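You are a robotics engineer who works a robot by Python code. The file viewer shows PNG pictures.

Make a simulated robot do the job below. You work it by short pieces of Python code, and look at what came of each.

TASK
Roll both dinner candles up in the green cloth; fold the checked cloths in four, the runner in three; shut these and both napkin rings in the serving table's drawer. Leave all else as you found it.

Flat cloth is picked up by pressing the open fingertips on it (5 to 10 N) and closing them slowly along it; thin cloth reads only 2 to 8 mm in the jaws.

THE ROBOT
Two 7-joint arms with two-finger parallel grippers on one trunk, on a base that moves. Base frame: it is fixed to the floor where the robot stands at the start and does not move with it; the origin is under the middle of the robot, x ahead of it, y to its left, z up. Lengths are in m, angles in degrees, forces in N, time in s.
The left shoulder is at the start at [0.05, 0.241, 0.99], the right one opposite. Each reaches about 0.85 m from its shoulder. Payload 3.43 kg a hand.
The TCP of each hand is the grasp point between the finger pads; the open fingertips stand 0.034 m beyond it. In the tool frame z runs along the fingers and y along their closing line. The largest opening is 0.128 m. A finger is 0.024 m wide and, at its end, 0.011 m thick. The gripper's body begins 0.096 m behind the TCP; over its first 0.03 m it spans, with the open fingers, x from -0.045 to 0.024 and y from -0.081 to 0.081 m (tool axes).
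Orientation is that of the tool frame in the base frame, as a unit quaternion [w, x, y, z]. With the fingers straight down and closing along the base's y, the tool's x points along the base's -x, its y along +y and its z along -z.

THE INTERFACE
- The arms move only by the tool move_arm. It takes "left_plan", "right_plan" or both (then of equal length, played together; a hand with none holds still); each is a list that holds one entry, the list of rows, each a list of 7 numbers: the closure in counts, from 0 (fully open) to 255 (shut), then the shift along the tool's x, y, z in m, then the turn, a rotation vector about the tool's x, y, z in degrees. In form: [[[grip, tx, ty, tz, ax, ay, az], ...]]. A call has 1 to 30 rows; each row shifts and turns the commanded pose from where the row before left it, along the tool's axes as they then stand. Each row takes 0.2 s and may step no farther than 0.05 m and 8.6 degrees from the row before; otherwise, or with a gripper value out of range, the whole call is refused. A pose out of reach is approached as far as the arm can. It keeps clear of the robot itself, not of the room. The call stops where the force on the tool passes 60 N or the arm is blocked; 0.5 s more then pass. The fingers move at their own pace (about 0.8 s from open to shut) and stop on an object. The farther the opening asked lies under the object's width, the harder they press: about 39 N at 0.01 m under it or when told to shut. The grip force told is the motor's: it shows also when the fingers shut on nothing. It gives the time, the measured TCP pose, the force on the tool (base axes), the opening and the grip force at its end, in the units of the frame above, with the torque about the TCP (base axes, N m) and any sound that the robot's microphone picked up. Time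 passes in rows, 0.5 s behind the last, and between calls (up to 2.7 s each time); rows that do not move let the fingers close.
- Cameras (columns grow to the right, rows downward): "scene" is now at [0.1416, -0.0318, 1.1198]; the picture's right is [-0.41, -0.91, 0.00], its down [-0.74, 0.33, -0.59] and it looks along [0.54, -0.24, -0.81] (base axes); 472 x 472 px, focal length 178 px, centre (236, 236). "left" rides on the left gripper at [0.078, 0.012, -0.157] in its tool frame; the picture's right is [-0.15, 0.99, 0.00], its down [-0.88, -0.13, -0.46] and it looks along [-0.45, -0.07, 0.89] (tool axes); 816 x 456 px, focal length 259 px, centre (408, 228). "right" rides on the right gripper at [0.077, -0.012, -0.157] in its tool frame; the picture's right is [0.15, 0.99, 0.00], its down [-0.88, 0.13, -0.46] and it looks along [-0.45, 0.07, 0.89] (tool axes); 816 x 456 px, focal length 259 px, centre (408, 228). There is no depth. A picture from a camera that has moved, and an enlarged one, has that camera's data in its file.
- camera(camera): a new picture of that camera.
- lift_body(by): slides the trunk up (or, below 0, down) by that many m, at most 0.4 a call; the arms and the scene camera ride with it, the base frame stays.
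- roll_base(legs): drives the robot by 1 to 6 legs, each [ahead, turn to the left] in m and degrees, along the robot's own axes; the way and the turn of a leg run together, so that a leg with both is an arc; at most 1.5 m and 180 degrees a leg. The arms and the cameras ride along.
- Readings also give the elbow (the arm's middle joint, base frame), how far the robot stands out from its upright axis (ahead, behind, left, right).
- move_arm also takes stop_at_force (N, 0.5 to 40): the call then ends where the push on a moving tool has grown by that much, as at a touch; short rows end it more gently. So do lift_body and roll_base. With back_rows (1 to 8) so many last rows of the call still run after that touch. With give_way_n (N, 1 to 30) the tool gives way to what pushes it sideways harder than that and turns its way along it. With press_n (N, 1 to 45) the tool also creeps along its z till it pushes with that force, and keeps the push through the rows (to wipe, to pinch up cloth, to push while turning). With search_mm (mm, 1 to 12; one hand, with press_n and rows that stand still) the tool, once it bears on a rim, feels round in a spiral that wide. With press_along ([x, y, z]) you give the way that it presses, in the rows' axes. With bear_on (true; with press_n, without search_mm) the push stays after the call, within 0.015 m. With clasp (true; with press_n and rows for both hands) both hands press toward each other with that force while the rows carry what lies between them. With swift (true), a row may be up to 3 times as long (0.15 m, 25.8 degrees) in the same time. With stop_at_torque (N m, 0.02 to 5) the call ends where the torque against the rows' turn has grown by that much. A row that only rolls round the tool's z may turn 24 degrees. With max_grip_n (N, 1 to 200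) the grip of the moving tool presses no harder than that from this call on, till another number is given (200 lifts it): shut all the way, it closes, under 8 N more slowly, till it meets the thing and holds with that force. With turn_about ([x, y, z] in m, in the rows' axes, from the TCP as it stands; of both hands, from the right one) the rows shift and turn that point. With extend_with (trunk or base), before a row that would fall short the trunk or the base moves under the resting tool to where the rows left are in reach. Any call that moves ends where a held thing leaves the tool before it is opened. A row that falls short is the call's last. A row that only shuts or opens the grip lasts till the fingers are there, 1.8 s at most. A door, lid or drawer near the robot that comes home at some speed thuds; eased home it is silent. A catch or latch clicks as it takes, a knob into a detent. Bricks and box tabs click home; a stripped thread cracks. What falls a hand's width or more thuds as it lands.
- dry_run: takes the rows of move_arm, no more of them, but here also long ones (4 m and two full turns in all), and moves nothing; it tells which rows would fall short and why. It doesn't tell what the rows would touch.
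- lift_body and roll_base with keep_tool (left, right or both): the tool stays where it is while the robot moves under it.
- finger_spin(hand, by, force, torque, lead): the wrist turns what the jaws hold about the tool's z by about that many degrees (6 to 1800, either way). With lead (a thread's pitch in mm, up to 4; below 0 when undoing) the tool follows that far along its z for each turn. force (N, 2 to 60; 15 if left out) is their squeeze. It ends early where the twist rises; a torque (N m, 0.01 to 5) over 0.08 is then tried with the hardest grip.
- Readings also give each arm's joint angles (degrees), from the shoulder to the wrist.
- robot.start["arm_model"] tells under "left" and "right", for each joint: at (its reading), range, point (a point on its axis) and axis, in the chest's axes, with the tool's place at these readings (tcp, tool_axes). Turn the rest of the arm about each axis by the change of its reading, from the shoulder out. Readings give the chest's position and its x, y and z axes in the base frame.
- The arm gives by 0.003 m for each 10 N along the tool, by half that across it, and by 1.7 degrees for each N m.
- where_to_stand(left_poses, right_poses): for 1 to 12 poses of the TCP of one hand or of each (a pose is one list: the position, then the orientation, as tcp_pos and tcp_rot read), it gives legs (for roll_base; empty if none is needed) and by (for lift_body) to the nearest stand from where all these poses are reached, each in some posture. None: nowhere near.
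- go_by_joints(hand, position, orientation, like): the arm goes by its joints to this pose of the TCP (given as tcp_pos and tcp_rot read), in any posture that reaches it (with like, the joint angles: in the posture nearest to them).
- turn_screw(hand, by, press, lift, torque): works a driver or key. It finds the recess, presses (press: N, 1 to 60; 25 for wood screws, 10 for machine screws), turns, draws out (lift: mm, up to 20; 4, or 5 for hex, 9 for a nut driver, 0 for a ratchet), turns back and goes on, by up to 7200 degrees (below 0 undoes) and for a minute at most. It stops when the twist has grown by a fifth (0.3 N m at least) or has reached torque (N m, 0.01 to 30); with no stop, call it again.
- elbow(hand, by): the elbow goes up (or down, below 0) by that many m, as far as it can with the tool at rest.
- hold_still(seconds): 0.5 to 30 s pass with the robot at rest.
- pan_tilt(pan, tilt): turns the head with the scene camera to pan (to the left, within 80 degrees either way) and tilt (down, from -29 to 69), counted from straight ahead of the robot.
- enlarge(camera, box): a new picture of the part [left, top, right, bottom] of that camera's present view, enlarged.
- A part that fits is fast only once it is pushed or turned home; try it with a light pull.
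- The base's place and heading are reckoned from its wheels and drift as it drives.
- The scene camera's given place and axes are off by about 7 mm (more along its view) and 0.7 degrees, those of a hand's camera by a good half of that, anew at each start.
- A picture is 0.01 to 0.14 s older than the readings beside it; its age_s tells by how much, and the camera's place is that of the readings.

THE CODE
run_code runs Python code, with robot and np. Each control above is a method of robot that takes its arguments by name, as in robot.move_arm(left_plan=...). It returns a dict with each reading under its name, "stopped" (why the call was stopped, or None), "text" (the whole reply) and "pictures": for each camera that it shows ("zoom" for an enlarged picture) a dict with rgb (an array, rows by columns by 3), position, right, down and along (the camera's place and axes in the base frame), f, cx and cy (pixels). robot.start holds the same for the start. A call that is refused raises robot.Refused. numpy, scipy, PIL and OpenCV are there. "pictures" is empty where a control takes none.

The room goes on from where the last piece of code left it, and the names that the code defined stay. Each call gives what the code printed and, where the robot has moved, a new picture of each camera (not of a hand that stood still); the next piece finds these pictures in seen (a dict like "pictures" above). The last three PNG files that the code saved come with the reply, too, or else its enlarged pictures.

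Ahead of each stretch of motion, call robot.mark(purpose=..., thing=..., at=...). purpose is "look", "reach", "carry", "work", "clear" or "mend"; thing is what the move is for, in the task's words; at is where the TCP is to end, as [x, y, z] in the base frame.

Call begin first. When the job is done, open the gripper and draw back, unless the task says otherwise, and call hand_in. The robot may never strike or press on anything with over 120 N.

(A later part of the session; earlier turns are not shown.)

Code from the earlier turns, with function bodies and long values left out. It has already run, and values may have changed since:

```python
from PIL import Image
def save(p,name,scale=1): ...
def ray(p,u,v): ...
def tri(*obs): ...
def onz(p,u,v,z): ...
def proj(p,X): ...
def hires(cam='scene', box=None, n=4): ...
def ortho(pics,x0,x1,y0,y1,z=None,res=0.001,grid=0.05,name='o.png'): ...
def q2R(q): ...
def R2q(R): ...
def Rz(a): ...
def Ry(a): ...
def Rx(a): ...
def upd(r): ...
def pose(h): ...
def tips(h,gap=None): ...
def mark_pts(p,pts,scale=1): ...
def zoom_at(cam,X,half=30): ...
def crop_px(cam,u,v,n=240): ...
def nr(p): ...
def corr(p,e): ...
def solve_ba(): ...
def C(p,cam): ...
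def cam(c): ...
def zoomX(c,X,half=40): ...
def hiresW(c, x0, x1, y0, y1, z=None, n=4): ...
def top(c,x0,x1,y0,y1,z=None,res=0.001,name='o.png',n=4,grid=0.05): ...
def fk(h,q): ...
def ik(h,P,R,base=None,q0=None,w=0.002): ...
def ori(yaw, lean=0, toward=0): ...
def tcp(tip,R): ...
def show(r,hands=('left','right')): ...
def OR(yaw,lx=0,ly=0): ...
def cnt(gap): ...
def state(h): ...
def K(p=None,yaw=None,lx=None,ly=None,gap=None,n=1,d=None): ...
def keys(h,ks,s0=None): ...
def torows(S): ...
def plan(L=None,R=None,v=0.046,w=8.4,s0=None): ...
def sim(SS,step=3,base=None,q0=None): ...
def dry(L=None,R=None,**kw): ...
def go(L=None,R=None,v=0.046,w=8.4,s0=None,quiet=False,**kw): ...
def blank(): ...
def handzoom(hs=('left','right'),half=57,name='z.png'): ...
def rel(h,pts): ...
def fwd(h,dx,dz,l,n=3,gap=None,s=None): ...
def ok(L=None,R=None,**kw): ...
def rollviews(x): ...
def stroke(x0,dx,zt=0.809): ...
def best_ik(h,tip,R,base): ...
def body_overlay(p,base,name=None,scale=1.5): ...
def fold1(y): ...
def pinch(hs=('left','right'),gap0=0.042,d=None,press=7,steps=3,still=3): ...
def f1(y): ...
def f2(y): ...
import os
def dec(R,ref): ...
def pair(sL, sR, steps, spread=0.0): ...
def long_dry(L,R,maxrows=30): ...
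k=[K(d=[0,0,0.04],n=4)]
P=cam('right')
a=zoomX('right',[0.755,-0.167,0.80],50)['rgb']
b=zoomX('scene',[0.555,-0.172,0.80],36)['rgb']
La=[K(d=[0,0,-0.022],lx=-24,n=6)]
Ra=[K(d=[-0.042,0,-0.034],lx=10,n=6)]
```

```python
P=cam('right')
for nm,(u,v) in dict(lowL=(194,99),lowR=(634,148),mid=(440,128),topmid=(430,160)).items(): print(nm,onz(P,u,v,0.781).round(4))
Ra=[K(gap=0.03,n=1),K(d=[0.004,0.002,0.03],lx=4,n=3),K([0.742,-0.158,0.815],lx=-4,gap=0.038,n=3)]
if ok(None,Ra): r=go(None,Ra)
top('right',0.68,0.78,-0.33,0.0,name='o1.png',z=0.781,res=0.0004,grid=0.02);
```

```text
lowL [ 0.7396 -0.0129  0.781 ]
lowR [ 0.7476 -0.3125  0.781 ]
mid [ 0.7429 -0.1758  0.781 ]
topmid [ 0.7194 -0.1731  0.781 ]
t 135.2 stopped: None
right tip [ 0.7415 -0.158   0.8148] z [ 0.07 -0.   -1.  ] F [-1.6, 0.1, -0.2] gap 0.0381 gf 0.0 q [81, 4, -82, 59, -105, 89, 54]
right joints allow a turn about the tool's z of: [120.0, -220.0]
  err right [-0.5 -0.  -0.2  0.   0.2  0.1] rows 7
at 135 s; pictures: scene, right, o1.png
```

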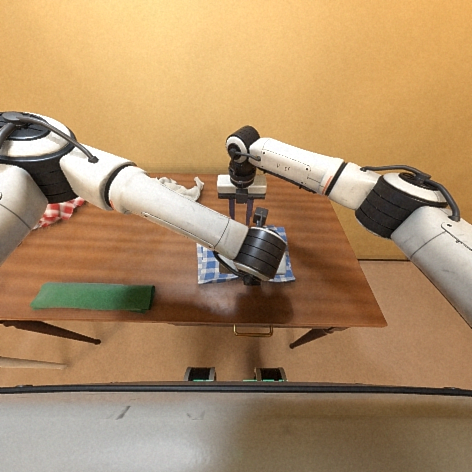

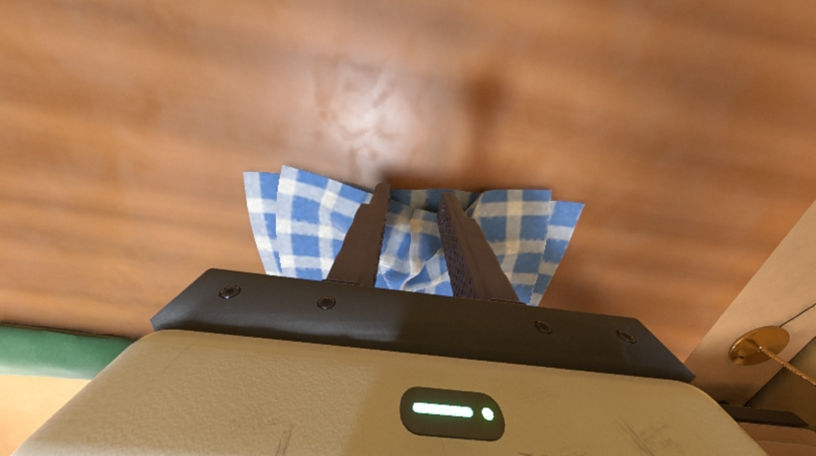

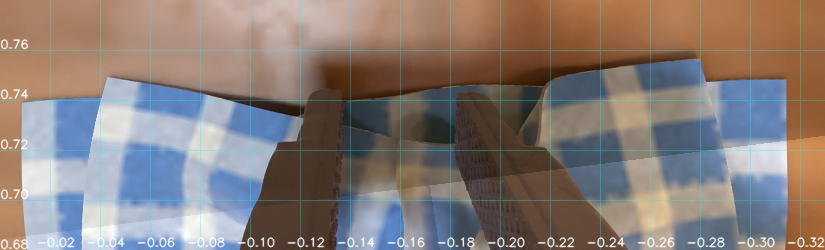

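```python
z=zoomX('right',[0.735,-0.155,0.781],38)
pts=[[x,y,0.781] for x in(0.73,0.74,0.75) for y in(-0.13,-0.14,-0.158,-0.176,-0.186)]
im=mark_pts(z,pts,1.5)
im=np.clip(255*(im/255.)**0.65,0,255).astype(np.uint8)
Image.fromarray(im).save('z.png');print(z['position'])
```

```text
[ 0.80213766 -0.14288842  1.00599499]
at 135 s; pictures: z.png
```

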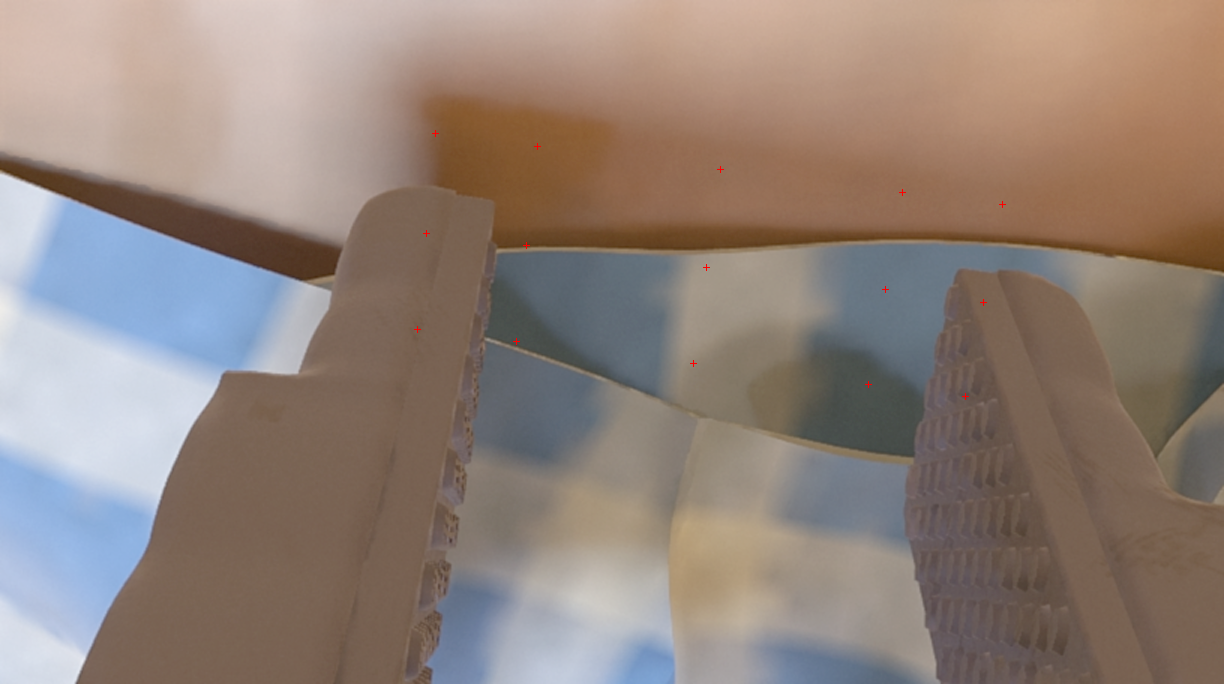

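```python
Ra=[K([0.750,-0.158,0.792],lx=0,n=3),K([0.735,-0.158,0.788],lx=7,n=3)]
if ok(None,Ra):
    go(None,Ra,quiet=True)
    r=go(None,[K(n=5)],press_n=6)
z=zoomX('right',[0.735,-0.158,0.781],50);save(z,'z.png')
```

```text
t 138.0 stopped: None
right tip [ 0.735  -0.1574  0.7826] z [-0.12  0.   -0.99] F [2.6, 0.8, 6.5] gap 0.0381 gf 0.1 q [79, -6, -81, 34, -100, 92, 40]
right joints allow a turn about the tool's z of: [130.0, -210.0]
  err right [-0.1 -0.3 -5.5  0.1 -0.3  0.2] rows 5
at 138 s; pictures: scene, right, z.png
```

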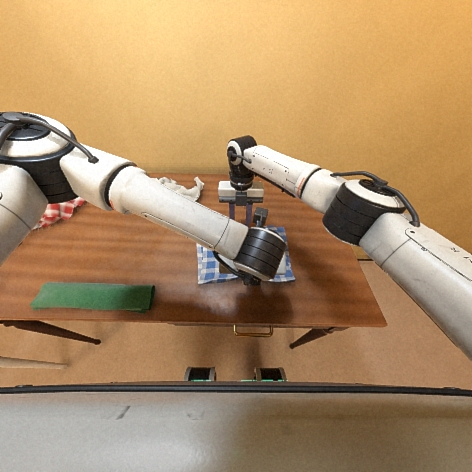

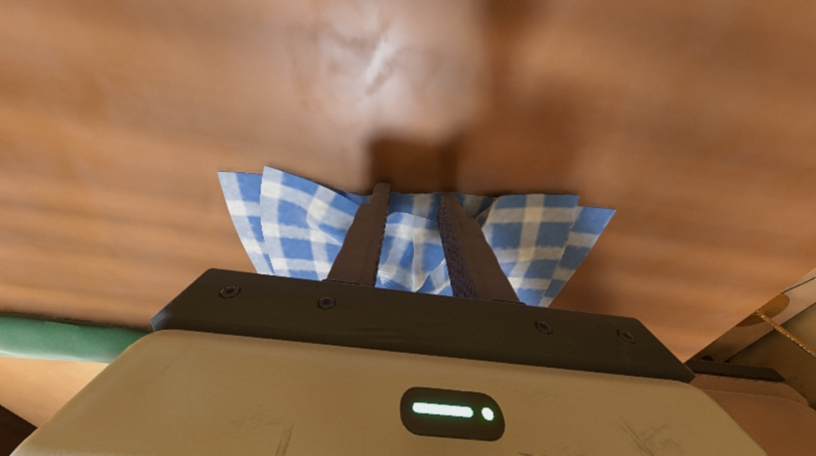

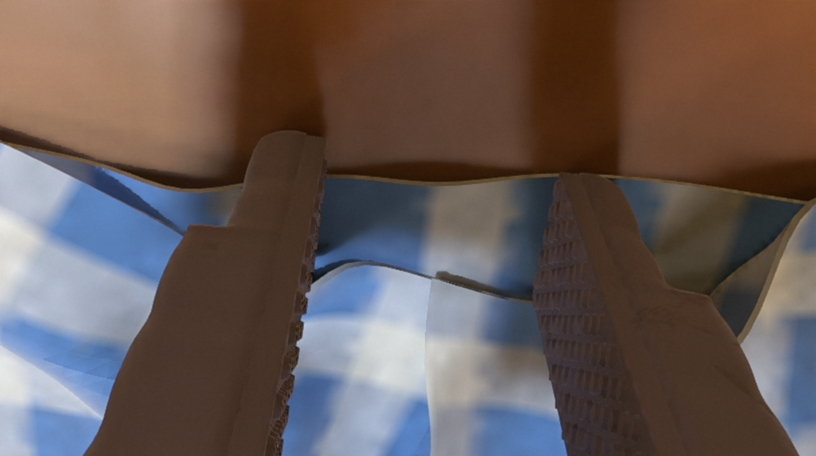

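```python
r=pinch(('right',),still=1,press=7)
z=zoomX('right',[0.735,-0.158,0.781],60);save(z,'z.png')
P=cam('right')
```

```text
t 145.2 stopped: None
right tip [ 0.7349 -0.1578  0.7826] z [-0.11 -0.   -0.99] F [1.5, -1.0, 6.7] gap 0.0026 gf 8.0 q [79, -6, -81, 35, -100, 92, 41]
right joints allow a turn about the tool's z of: [130.0, -210.0]
  err right [-0.1 -0.4 -0.  -0.1 -0.2  0.2] rows 5
at 145 s; pictures: scene, right, z.png
```

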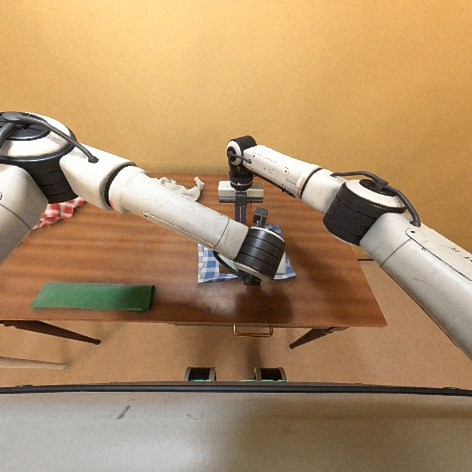

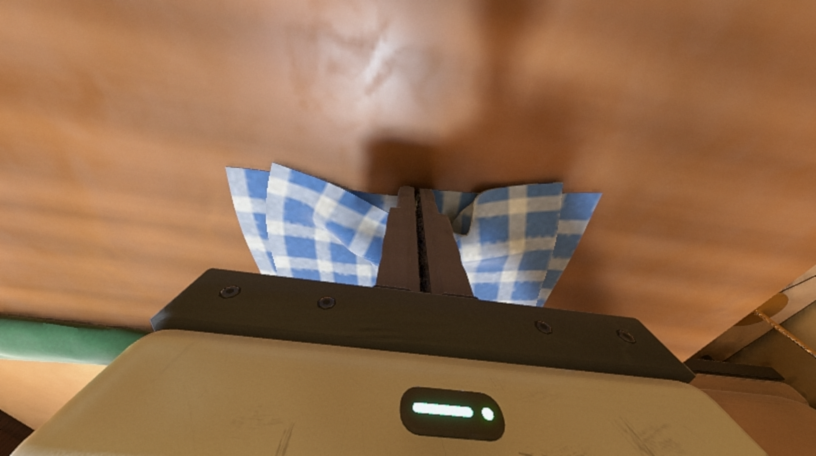

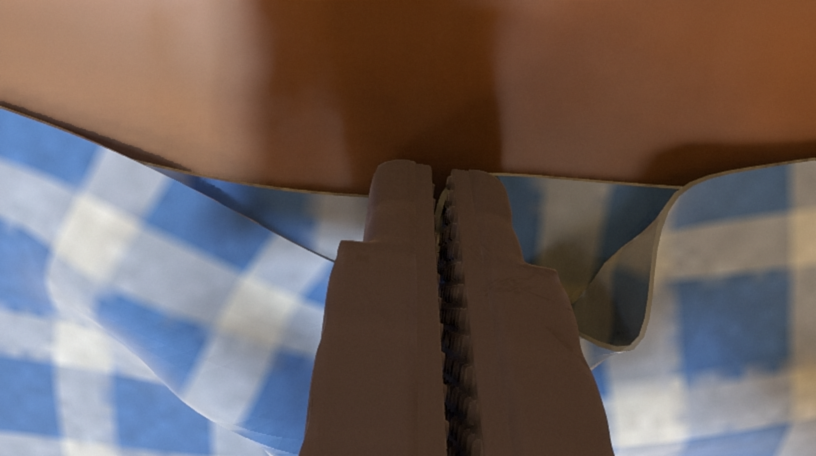

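```python
robot.mark(purpose="work",thing="blue checked cloth",at=[0.742,-0.165,0.98])
La=[K([0.566,-0.170,0.85],lx=-20,n=4),K([0.562,-0.170,0.945],lx=-15,n=5)]
Ra=[K([0.738,-0.162,0.848],lx=3,n=4),K([0.740,-0.167,0.949],lx=0,n=5)]
if ok(La,Ra): r=go(La,Ra)
a=zoomX('right',[0.73,-0.167,0.88],100)['rgb'];b=zoomX('left',[0.65,-0.167,0.90],130)['rgb']
Image.fromarray(np.hstack([b,a]).astype(np.uint8)).save('z.png')
```

```text
t 147.5 stopped: None
left tip [ 0.5626 -0.1697  0.9452] z [ 0.26  0.01 -0.97] F [1.1, 1.0, -0.5] gap 0.0022 gf 8.2 q [106, 9, -90, 108, -89, 90, 99]
right tip [ 0.7404 -0.1672  0.9441] z [-0.01  0.   -1.  ] F [-0.4, 0.2, -1.4] gap 0.0026 gf 8.4 q [93, 1, -76, 50, -96, 103, 49]
left joints allow a turn about the tool's z of: [270.0, -70.0] | right joints allow a turn about the tool's z of: [120.0, -220.0]
  err left [ 0.6  0.3  0.2  0.1  0.  -0.4] rows 9
  err right [ 0.4 -0.2 -4.9  0.1  0.5 -0.4] rows 9
at 151 s; pictures: scene, right, left, z.png
```

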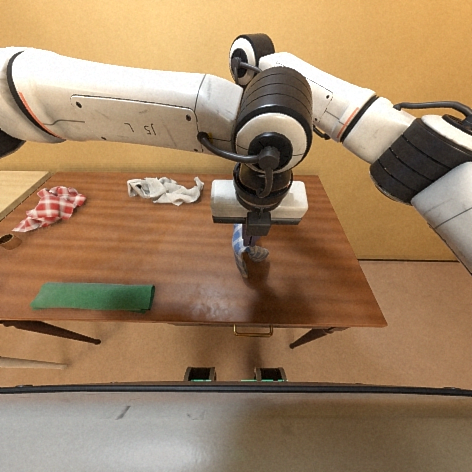

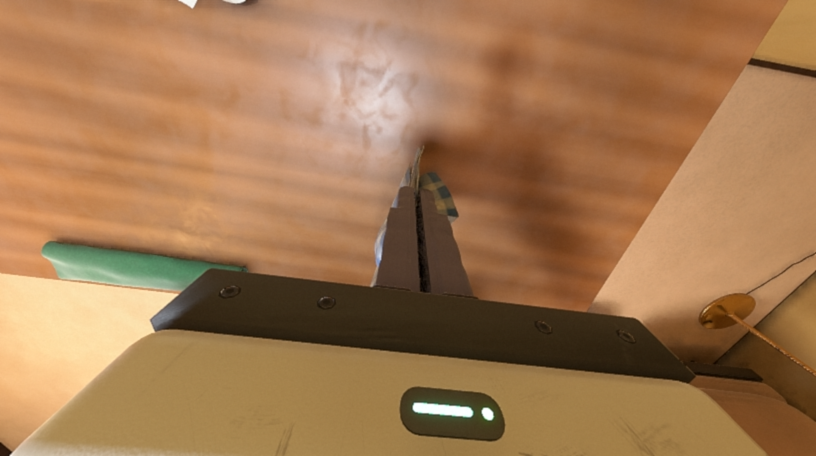

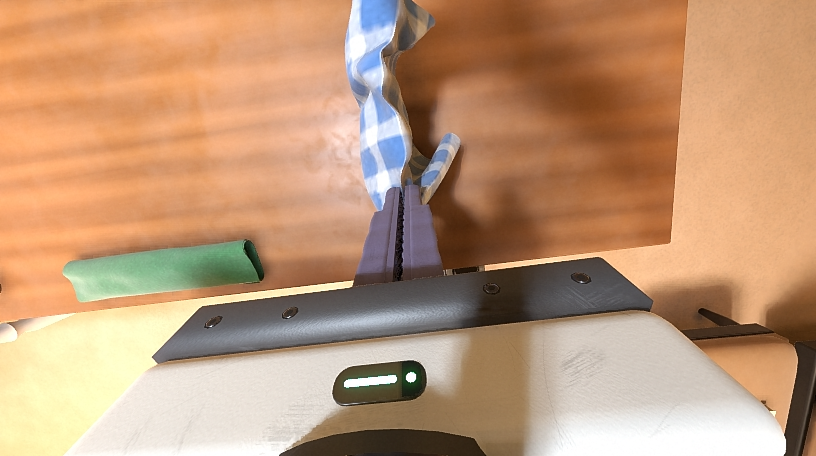

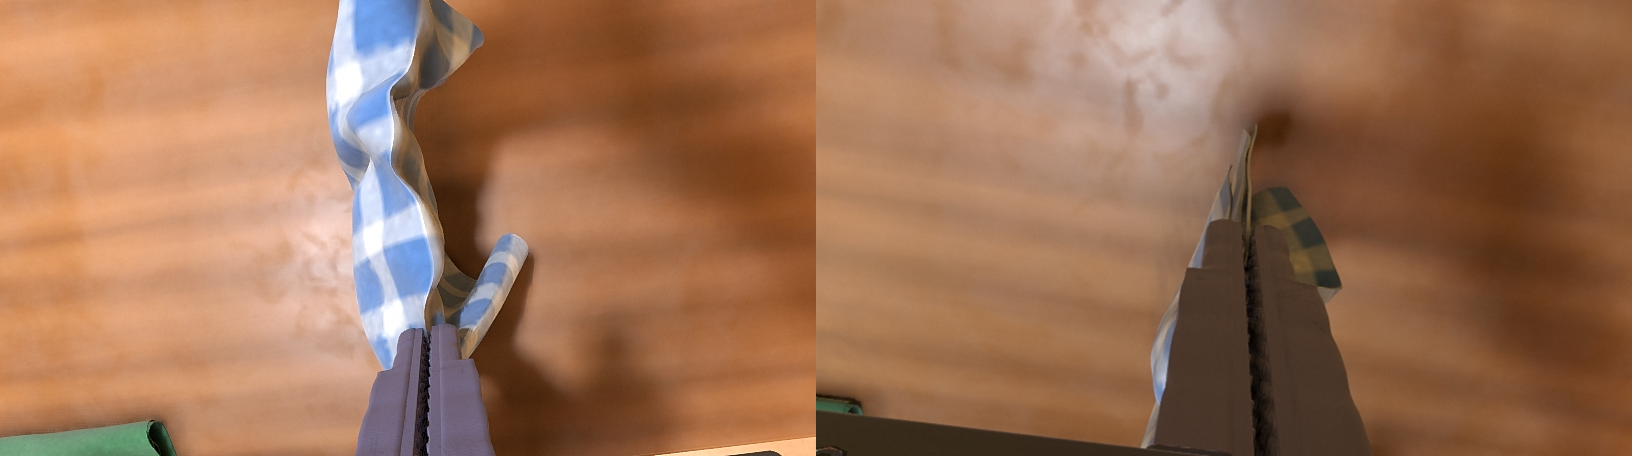

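```python
robot.mark(purpose="carry",thing="blue checked cloth",at=[0.64,-0.48,0.985])
steps=[([0.648,-0.20,0.95],-13,0,3),([0.644,-0.27,0.952],-39,0,3),([0.642,-0.345,0.952],-66,0,3),([0.64,-0.385,0.952],-92,0,4)]
a,b=pair(state('left'),state('right'),steps,spread=0.003)
if ok(a,b): r=go(a,b)
z=zoomX('scene',[0.64,-0.385,0.89],60);save(z,'z.png',1.5)
```

```text
t 154.1 stopped: None
left tip [ 0.6417 -0.2953  0.9529] z [-0.   -0.26 -0.97] F [-0.1, 1.0, 0.1] gap 0.0022 gf 8.2 q [96, -6, -82, 65, -82, 85, -22]
right tip [ 0.6376 -0.4752  0.9529] z [ 0.  0. -1.] F [-0.4, 0.4, -0.2] gap 0.0026 gf 8.2 q [94, 59, -78, 96, -86, 104, 130]
left joints allow a turn about the tool's z of: [150.0, -200.0] | right joints allow a turn about the tool's z of: [40.0, -300.0]
  err left [-0.1 -0.7  0.3 -0.1 -0.1  0.2] rows 15
  err right [-0.5  0.3  1.4  0.2  0.   0.4] rows 15
at 155 s; pictures: scene, right, left, z.png
```

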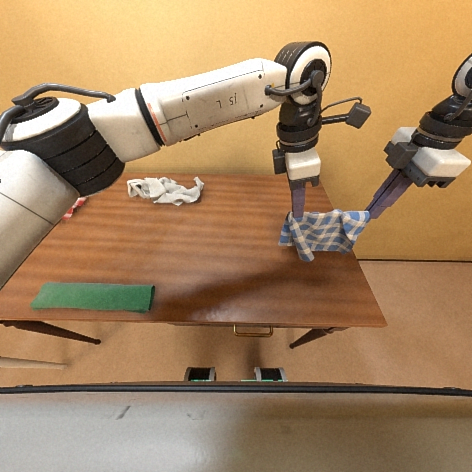

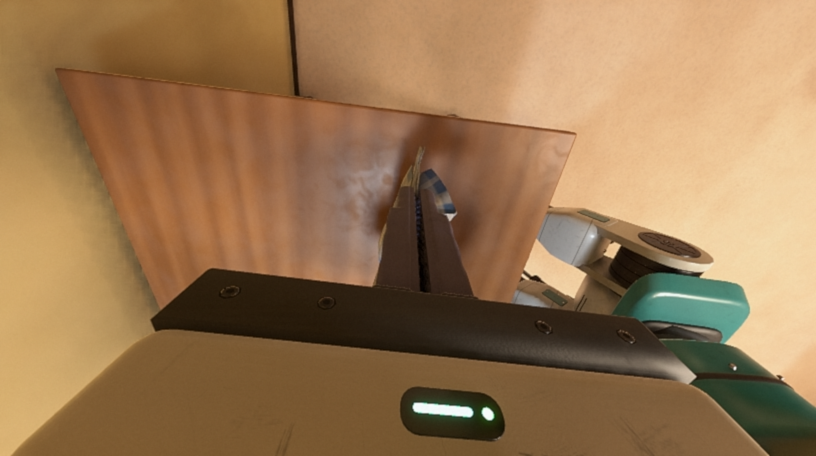

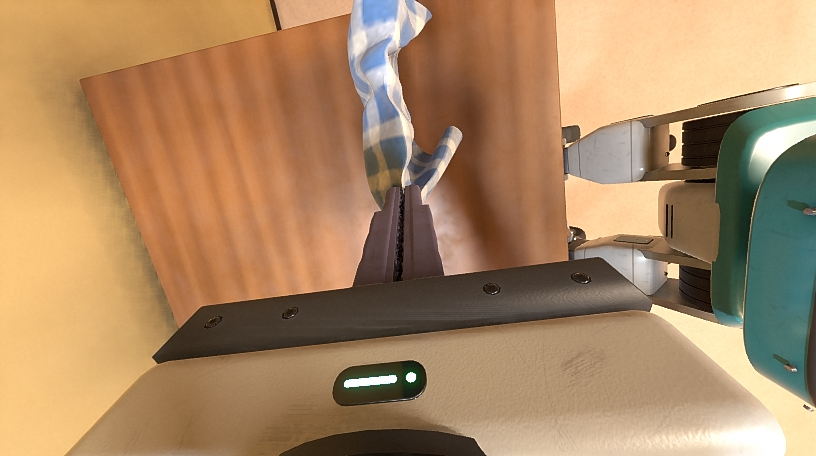

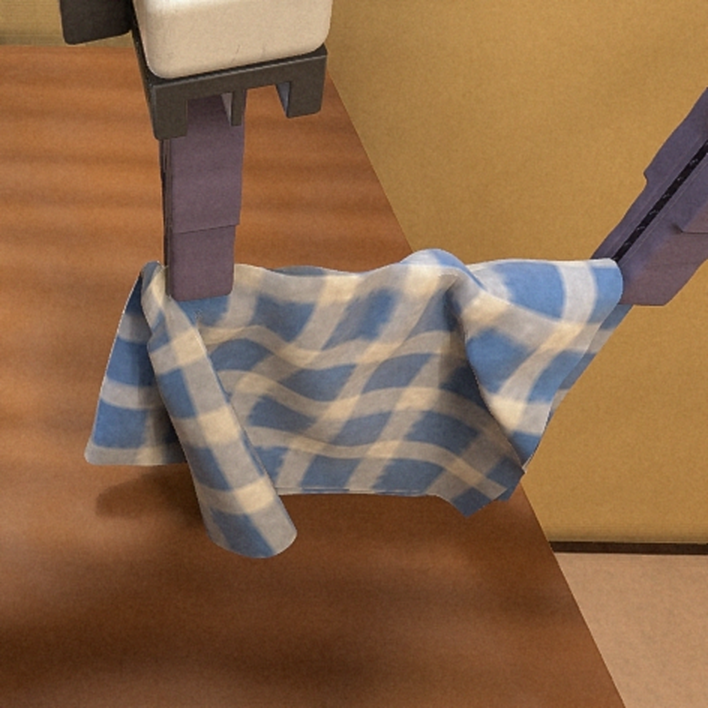

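```python
robot.mark(purpose="work",thing="blue checked cloth",at=[0.64,-0.30,0.99])
La=[K(d=[0,-0.008,0.003],ly=1,n=4)];Ra=[K(ly=-7,n=4)]
if ok(La,Ra): r=go(La,Ra)
z=zoomX('scene',[0.64,-0.385,0.89],60);save(z,'z.png',1.5)
```

```text
DRY [4] left hand would fall short: row 4 (row 4: the arm would meet the robot's body; short by 0.004 m and 4.0 degrees; no clear posture reaches the last pose from here; it does with the base 0.1 m ahead and 0.0 to the left; it does with the tool turned by [-1.0, -15.0, 0.0] degrees about the base axes; with extend_with the robot looks for a place from which the rows are in reach)
at 155 s; pictures: scene, z.png
```

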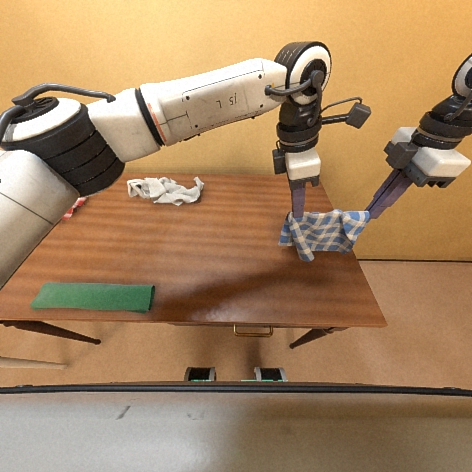

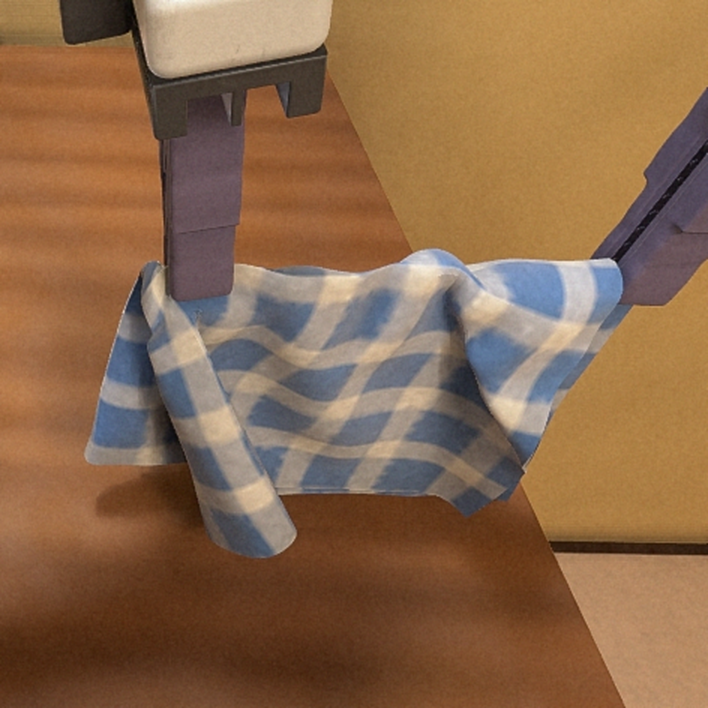

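```python
La=[K(d=[-0.005,0.042,0.003],ly=1,n=4)];Ra=[K(d=[-0.005,0.05,0],ly=-7,n=4)]
if ok(La,Ra): r=go(La,Ra)
z=zoomX('scene',[0.64,-0.335,0.89],60);save(z,'z.png',1.5)
```

```text
t 156.2 stopped: None
left tip [ 0.6367 -0.2532  0.9554] z [-0.   -0.02 -1.  ] F [0.3, -0.3, -1.1] gap 0.0022 gf 7.8 q [101, -10, -86, 59, -82, 96, -22]
right tip [ 0.6336 -0.4255  0.953 ] z [ 0.    0.12 -0.99] F [-1.1, 0.4, -2.4] gap 0.0026 gf 8.1 q [92, 57, -76, 98, -81, 101, 135]
left joints allow a turn about the tool's z of: [150.0, -200.0] | right joints allow a turn about the tool's z of: [30.0, -300.0]
  err left [ 0.   0.  -0.5  0.1  0.2 -0.1] rows 4
  err right [ 0.9 -0.4  0.1 -0.1 -0.  -0. ] rows 4
at 158 s; pictures: scene, right, left, z.png
```

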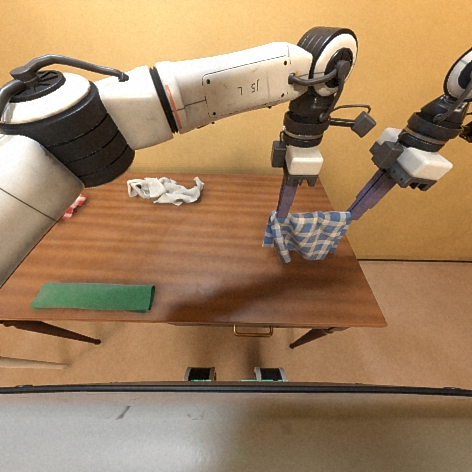

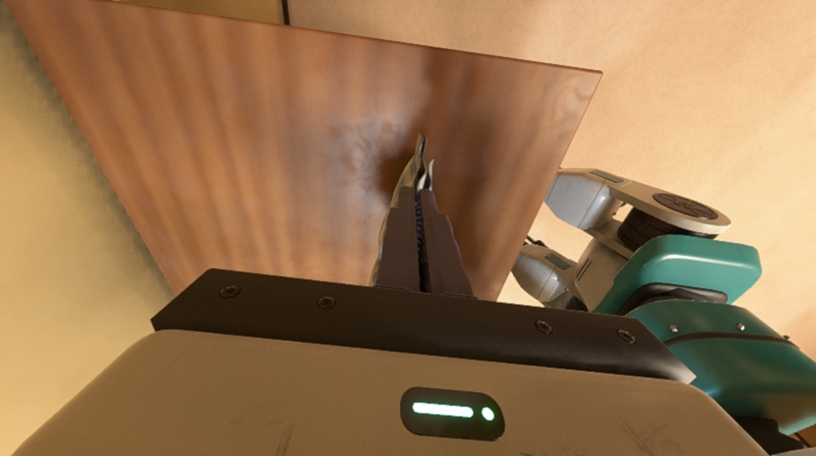

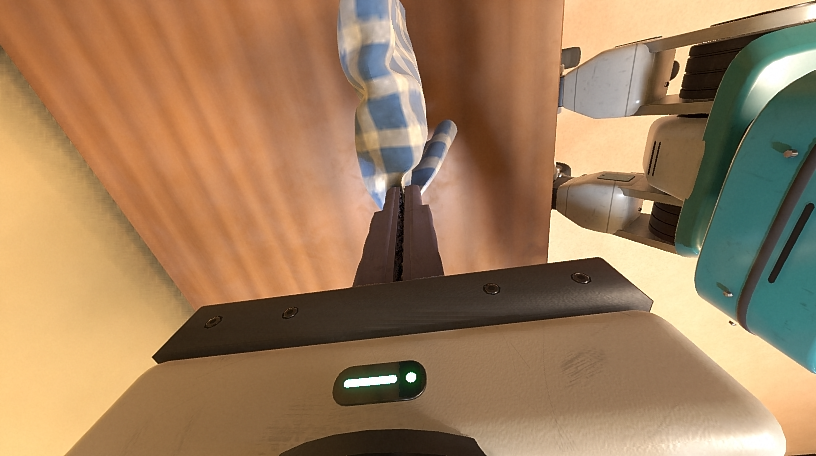

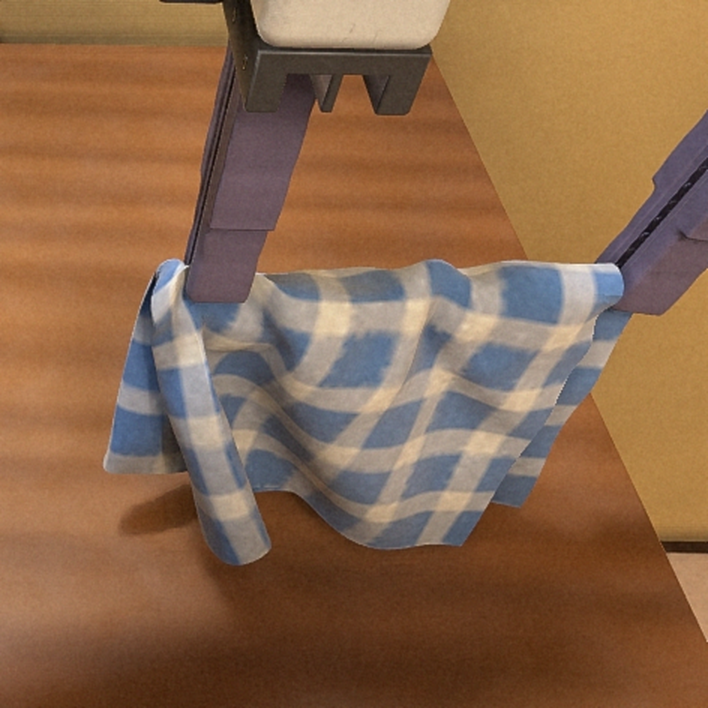

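```python
La=[K(n=3)];Ra=[K(d=[0,-0.016,0],ly=-5,n=3)]
if ok(La,Ra): r=go(La,Ra)
z=zoomX('scene',[0.64,-0.335,0.89],60);save(z,'z.png',1.5)
```

```text
t 158.8 stopped: None
left tip [ 0.6369 -0.2534  0.9553] z [-0.   -0.02 -1.  ] F [0.3, -0.3, -1.1] gap 0.0022 gf 8.2 q [101, -10, -86, 59, -82, 96, -22]
right tip [ 0.6342 -0.4418  0.9526] z [ 0.    0.09 -1.  ] F [0.5, -0.8, -1.1] gap 0.0026 gf 8.2 q [92, 58, -76, 98, -83, 102, 134]
left joints allow a turn about the tool's z of: [150.0, -200.0] | right joints allow a turn about the tool's z of: [40.0, -300.0]
  err left [ 0.2 -0.2 -0.1  0.  -0.2  0. ] rows 3
  err right [ 0.6 -0.3 -0.3  0.   0.1 -0. ] rows 3
at 160 s; pictures: scene, right, z.png
```

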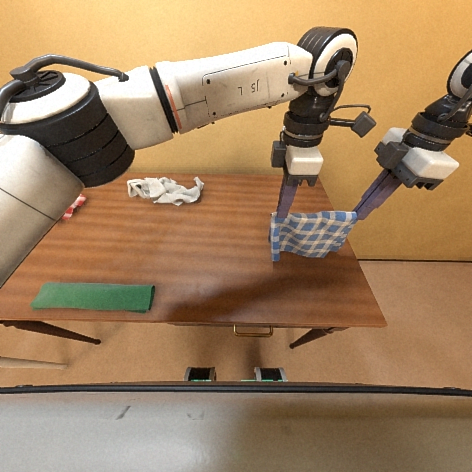

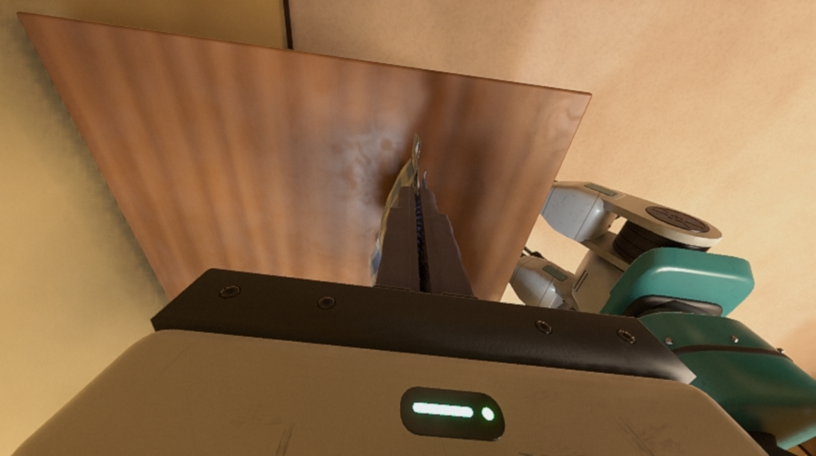

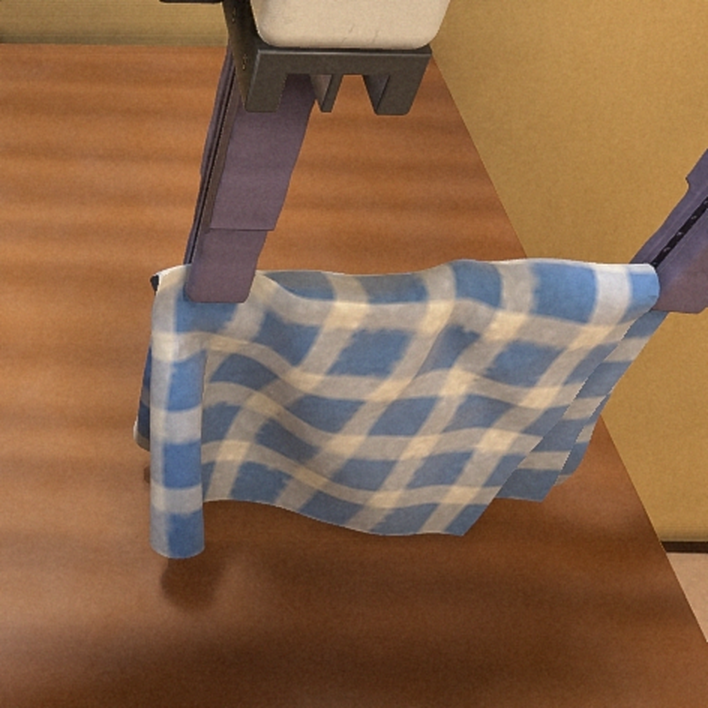

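```python
La=[K(n=2)];Ra=[K(d=[0,-0.007,0],n=2)]
r=go(La,Ra)
z=zoomX('scene',[0.64,-0.335,0.89],60);b=zoomX('left',[0.635,-0.28,0.90],110)['rgb']
Image.fromarray(np.hstack([z['rgb'][:456],b]).astype(np.uint8)).save('z.png')
```

```text
t 161.0 stopped: None
left tip [ 0.6368 -0.2537  0.9554] z [-0.   -0.02 -1.  ] F [0.2, -1.0, -1.0] gap 0.0022 gf 8.0 q [101, -10, -86, 59, -82, 96, -22]
right tip [ 0.634  -0.4481  0.9524] z [ 0.    0.09 -1.  ] F [0.5, 0.2, -1.3] gap 0.0026 gf 8.0 q [92, 59, -76, 97, -83, 102, 132]
left joints allow a turn about the tool's z of: [150.0, -200.0] | right joints allow a turn about the tool's z of: [40.0, -300.0]
  err left [-0.1 -0.3  0.1  0.  -0.   0. ] rows 2
  err right [-0.2  0.7 -0.2  0.1  0.  -0. ] rows 2
at 162 s; pictures: scene, right, z.png
```

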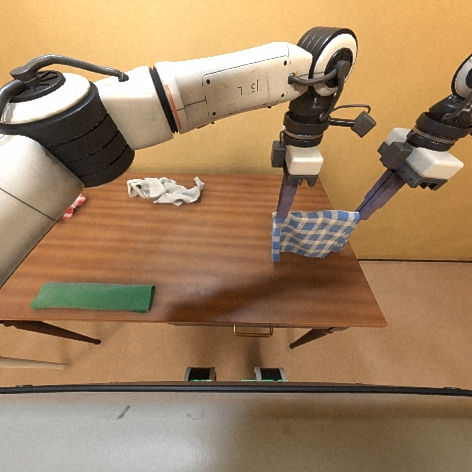

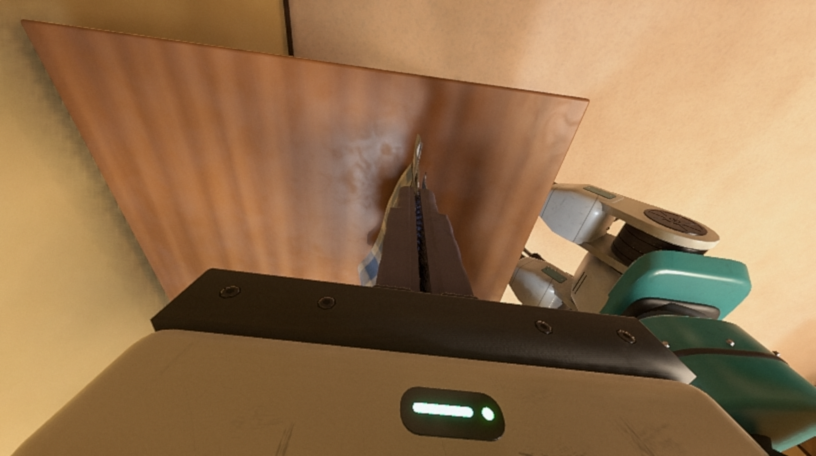

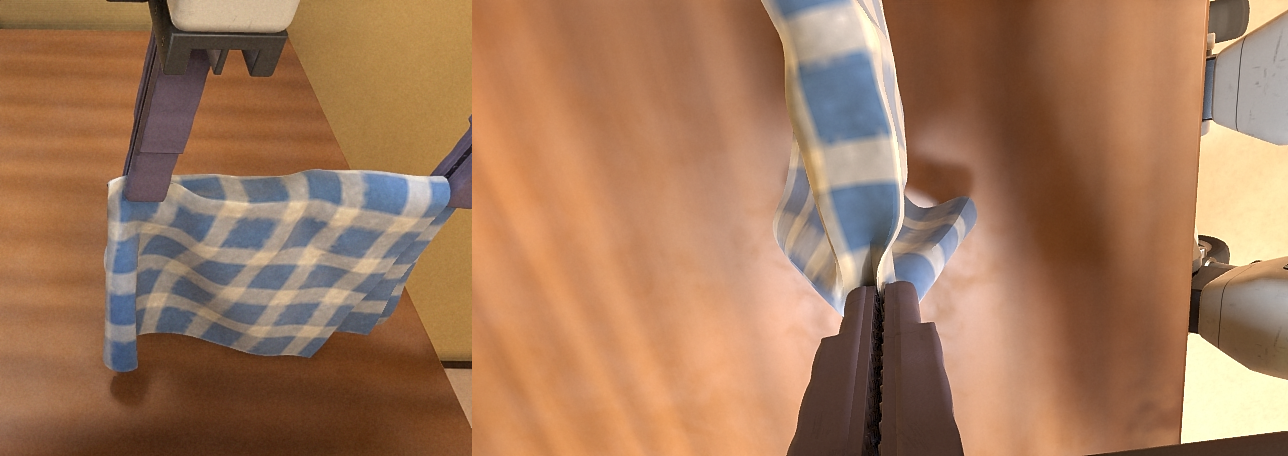

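```python
robot.mark(purpose="work",thing="blue checked cloth",at=[0.5,-0.29,0.83])
steps=[([0.643,-0.332,0.94],0,0,3),([0.630,-0.362,0.912],0,-1,4),([0.592,-0.378,0.872],0,-4,4),([0.502,-0.382,0.795],0,-11,7)]
a,b=pair(state('left'),state('right'),steps,spread=-0.007)
for k,l in zip(a,(2,6,9,10)): k['ly']=l
if ok(a,b): r=go(a,b)
handzoom(half=130)
```

```text
t 166.0 stopped: None
left tip [ 0.5029 -0.2876  0.7964] z [ 0.19 -0.18 -0.97] F [0.3, -0.5, 0.1] gap 0.0022 gf 7.2 q [88, -7, -102, 101, -109, 74, 19]
right tip [ 0.5    -0.4754  0.794 ] z [ 0.19  0.09 -0.98] F [0.2, -0.2, 0.0] gap 0.003 gf 8.5 q [70, 92, -87, 136, -107, 66, 139]
left joints allow a turn about the tool's z of: [190.0, -190.0] | right joints allow a turn about the tool's z of: [30.0, -310.0]
  err left [-0.5  0.7  0.   0.1  0.1  0.2] rows 18
  err right [-0.6  0.3  0.4 -0.2 -0.1 -0.3] rows 18
at 166 s; pictures: scene, right, left, z.png
```

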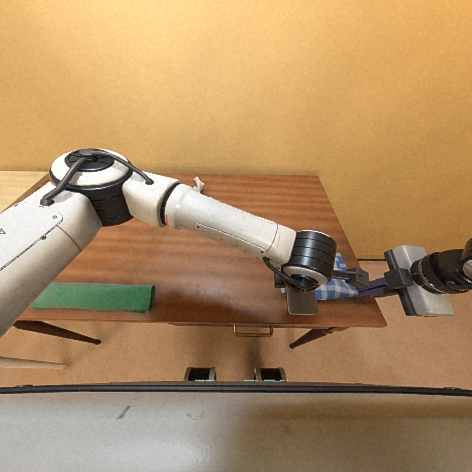

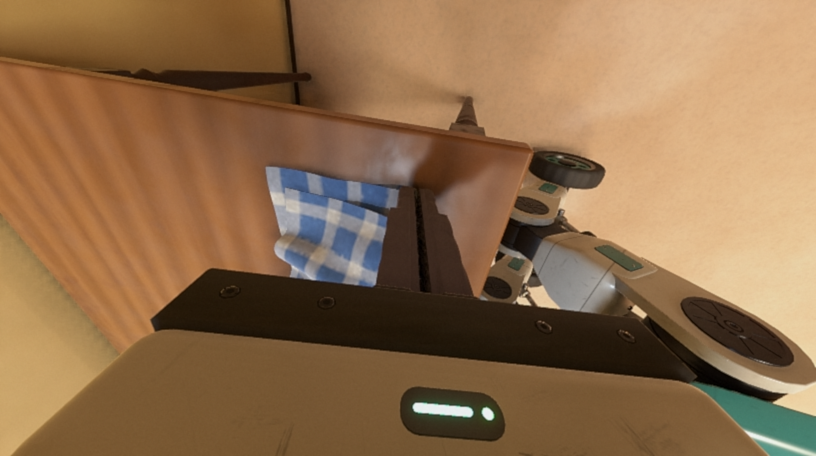

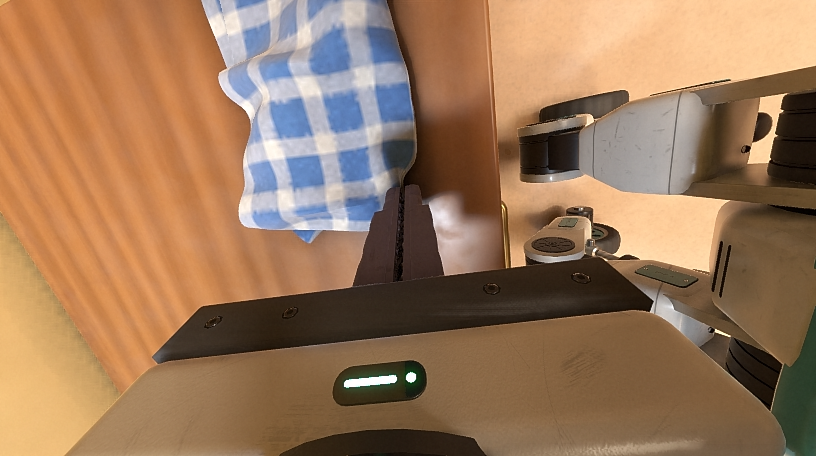

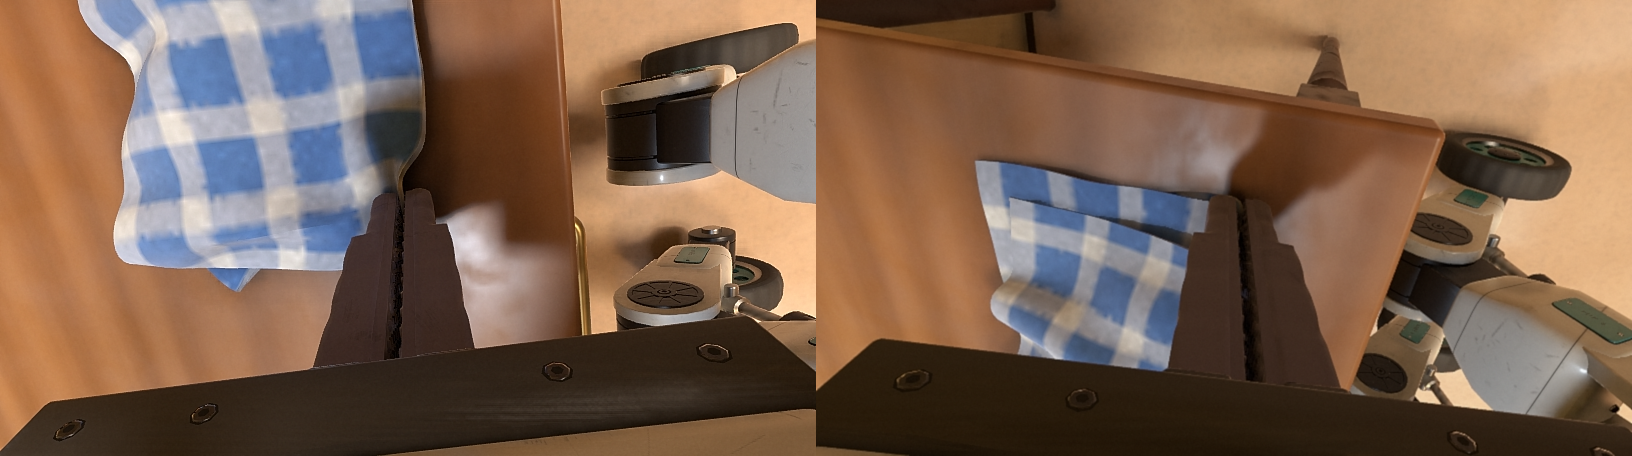

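```python
robot.mark(purpose="clear",thing="blue checked cloth",at=[0.53,-0.17,0.9])
La=[K(d=[0,0,-0.002],gap=0.036,n=1),K(d=[-0.006,0.003,0.03],n=3),K([0.56,-0.15,0.87],lx=0,ly=8,n=3)]
Ra=[K(d=[0,0,-0.001],gap=0.036,n=1),K(d=[-0.006,-0.003,0.03],n=3),K([0.55,-0.51,0.87],lx=0,ly=-5,n=3)]
if ok(La,Ra): r=go(La,Ra)
def multi(x0,x1,y0,y1,cams=('scene','left','right'),z=0.785,res=0.0006,name='o.png',grid=0.05):
    ims=[]
    for c in cams:
        ortho(hiresW(c,x0,x1,y0,y1,z,n=4 if c=='scene' else 2),x0,x1,y0,y1,z=z,res=res,name='tmp_.png',grid=grid);ims.append(np.asarray(Image.open('tmp_.png')))
    os.remove('tmp_.png');Image.fromarray(np.hstack(ims)).save(name)
multi(0.43,0.70,-0.53,-0.22)
```

```text
t 168.7 stopped: None
left tip [ 0.5608 -0.1504  0.8712] z [ 0.   -0.14 -0.99] F [1.0, -0.1, -0.3] gap 0.0363 gf 0.0 q [92, 20, -91, 106, -88, 81, -6]
right tip [ 0.5499 -0.51    0.8695] z [-0.    0.08 -1.  ] F [-0.2, -0.6, -0.4] gap 0.0359 gf 0.0 q [78, 80, -76, 114, -87, 91, 127]
left joints allow a turn about the tool's z of: [160.0, -180.0] | right joints allow a turn about the tool's z of: [40.0, -290.0]
  err left [ 0.8 -0.4  1.2  0.  -0.1  0.1] rows 10
  err right [-0.1  0.  -0.5 -0.1  0.1  0.4] rows 10
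at 169 s; pictures: scene, right, left, o.png
```

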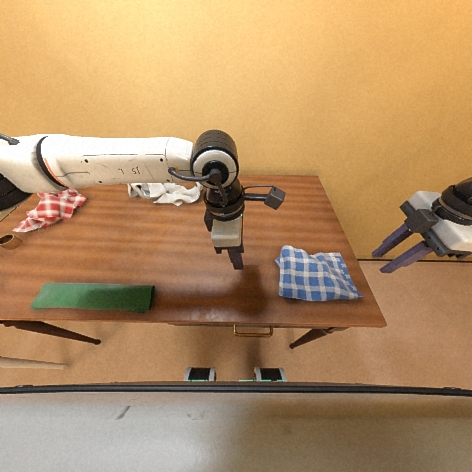

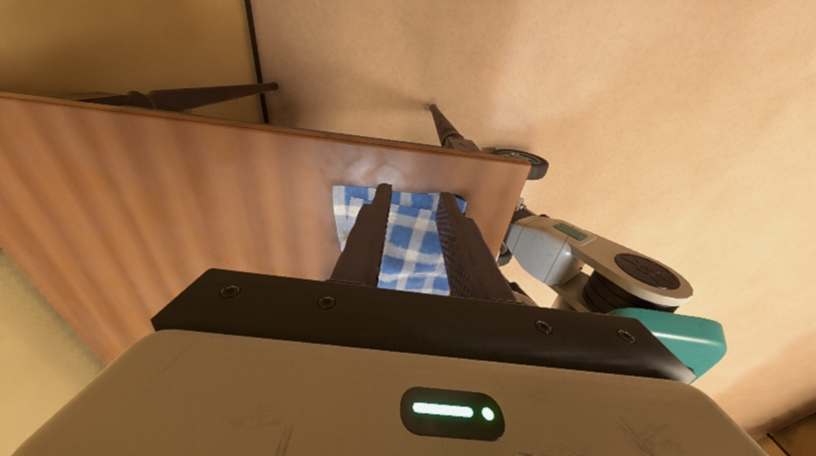

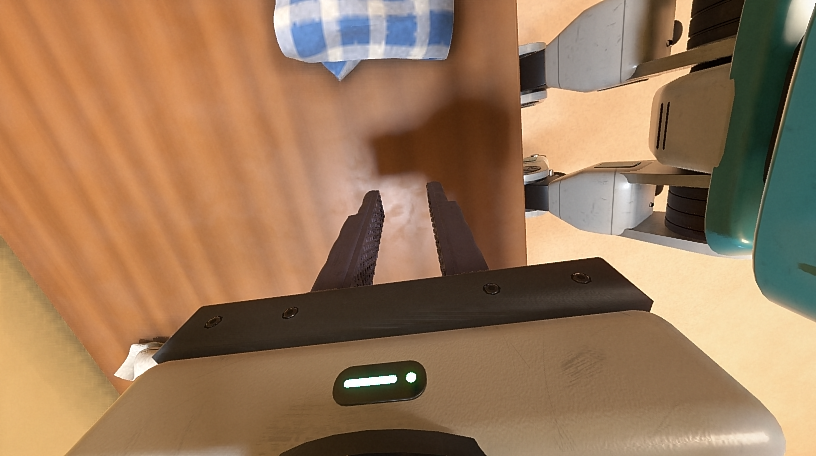

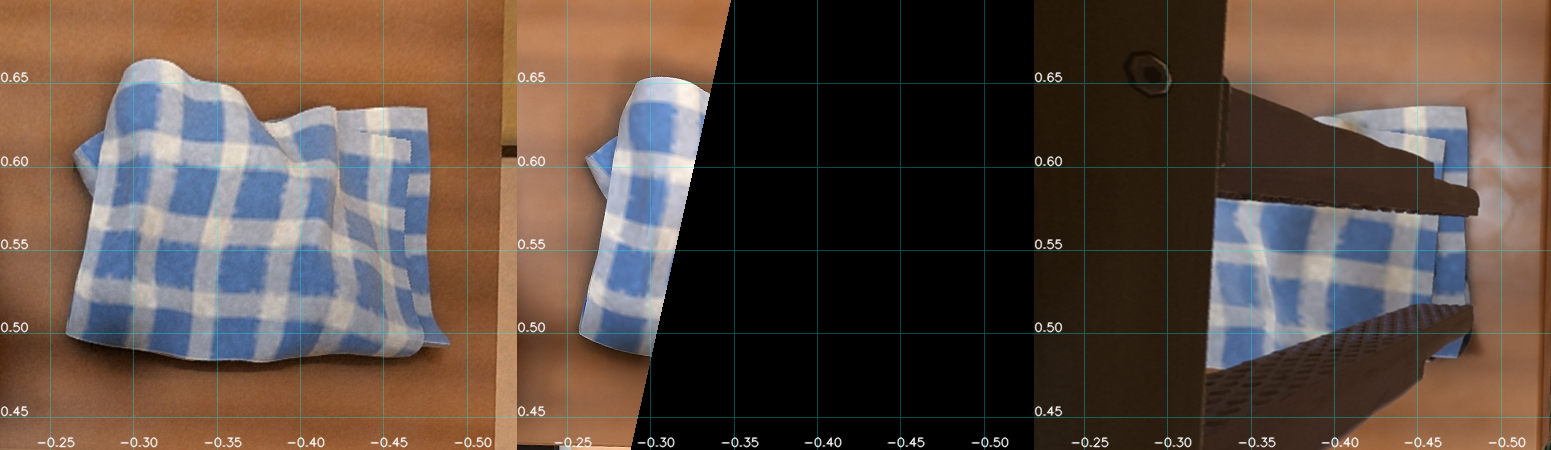

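```python
a=zoomX('scene',[0.55,-0.375,0.79],45)['rgb'];b=zoomX('left',[0.55,-0.275,0.79],60)['rgb']
Image.fromarray(np.hstack([a[:456],b]).astype(np.uint8)).save('z.png')
for ly in(0,4,8):
    La=[K([0.517,-0.275,0.825],yaw=86,lx=-4,ly=ly,gap=0.05),K([0.517,-0.280,0.79],n=3)]
    Ra=[K([0.507,-0.452,0.825],yaw=-273,lx=-4,ly=-5,gap=0.05),K([0.507,-0.450,0.79],n=3)]
    print(ly,ok(La,Ra))
```

```text
0 True
4 True
8 True
at 169 s; pictures: scene, z.png
```

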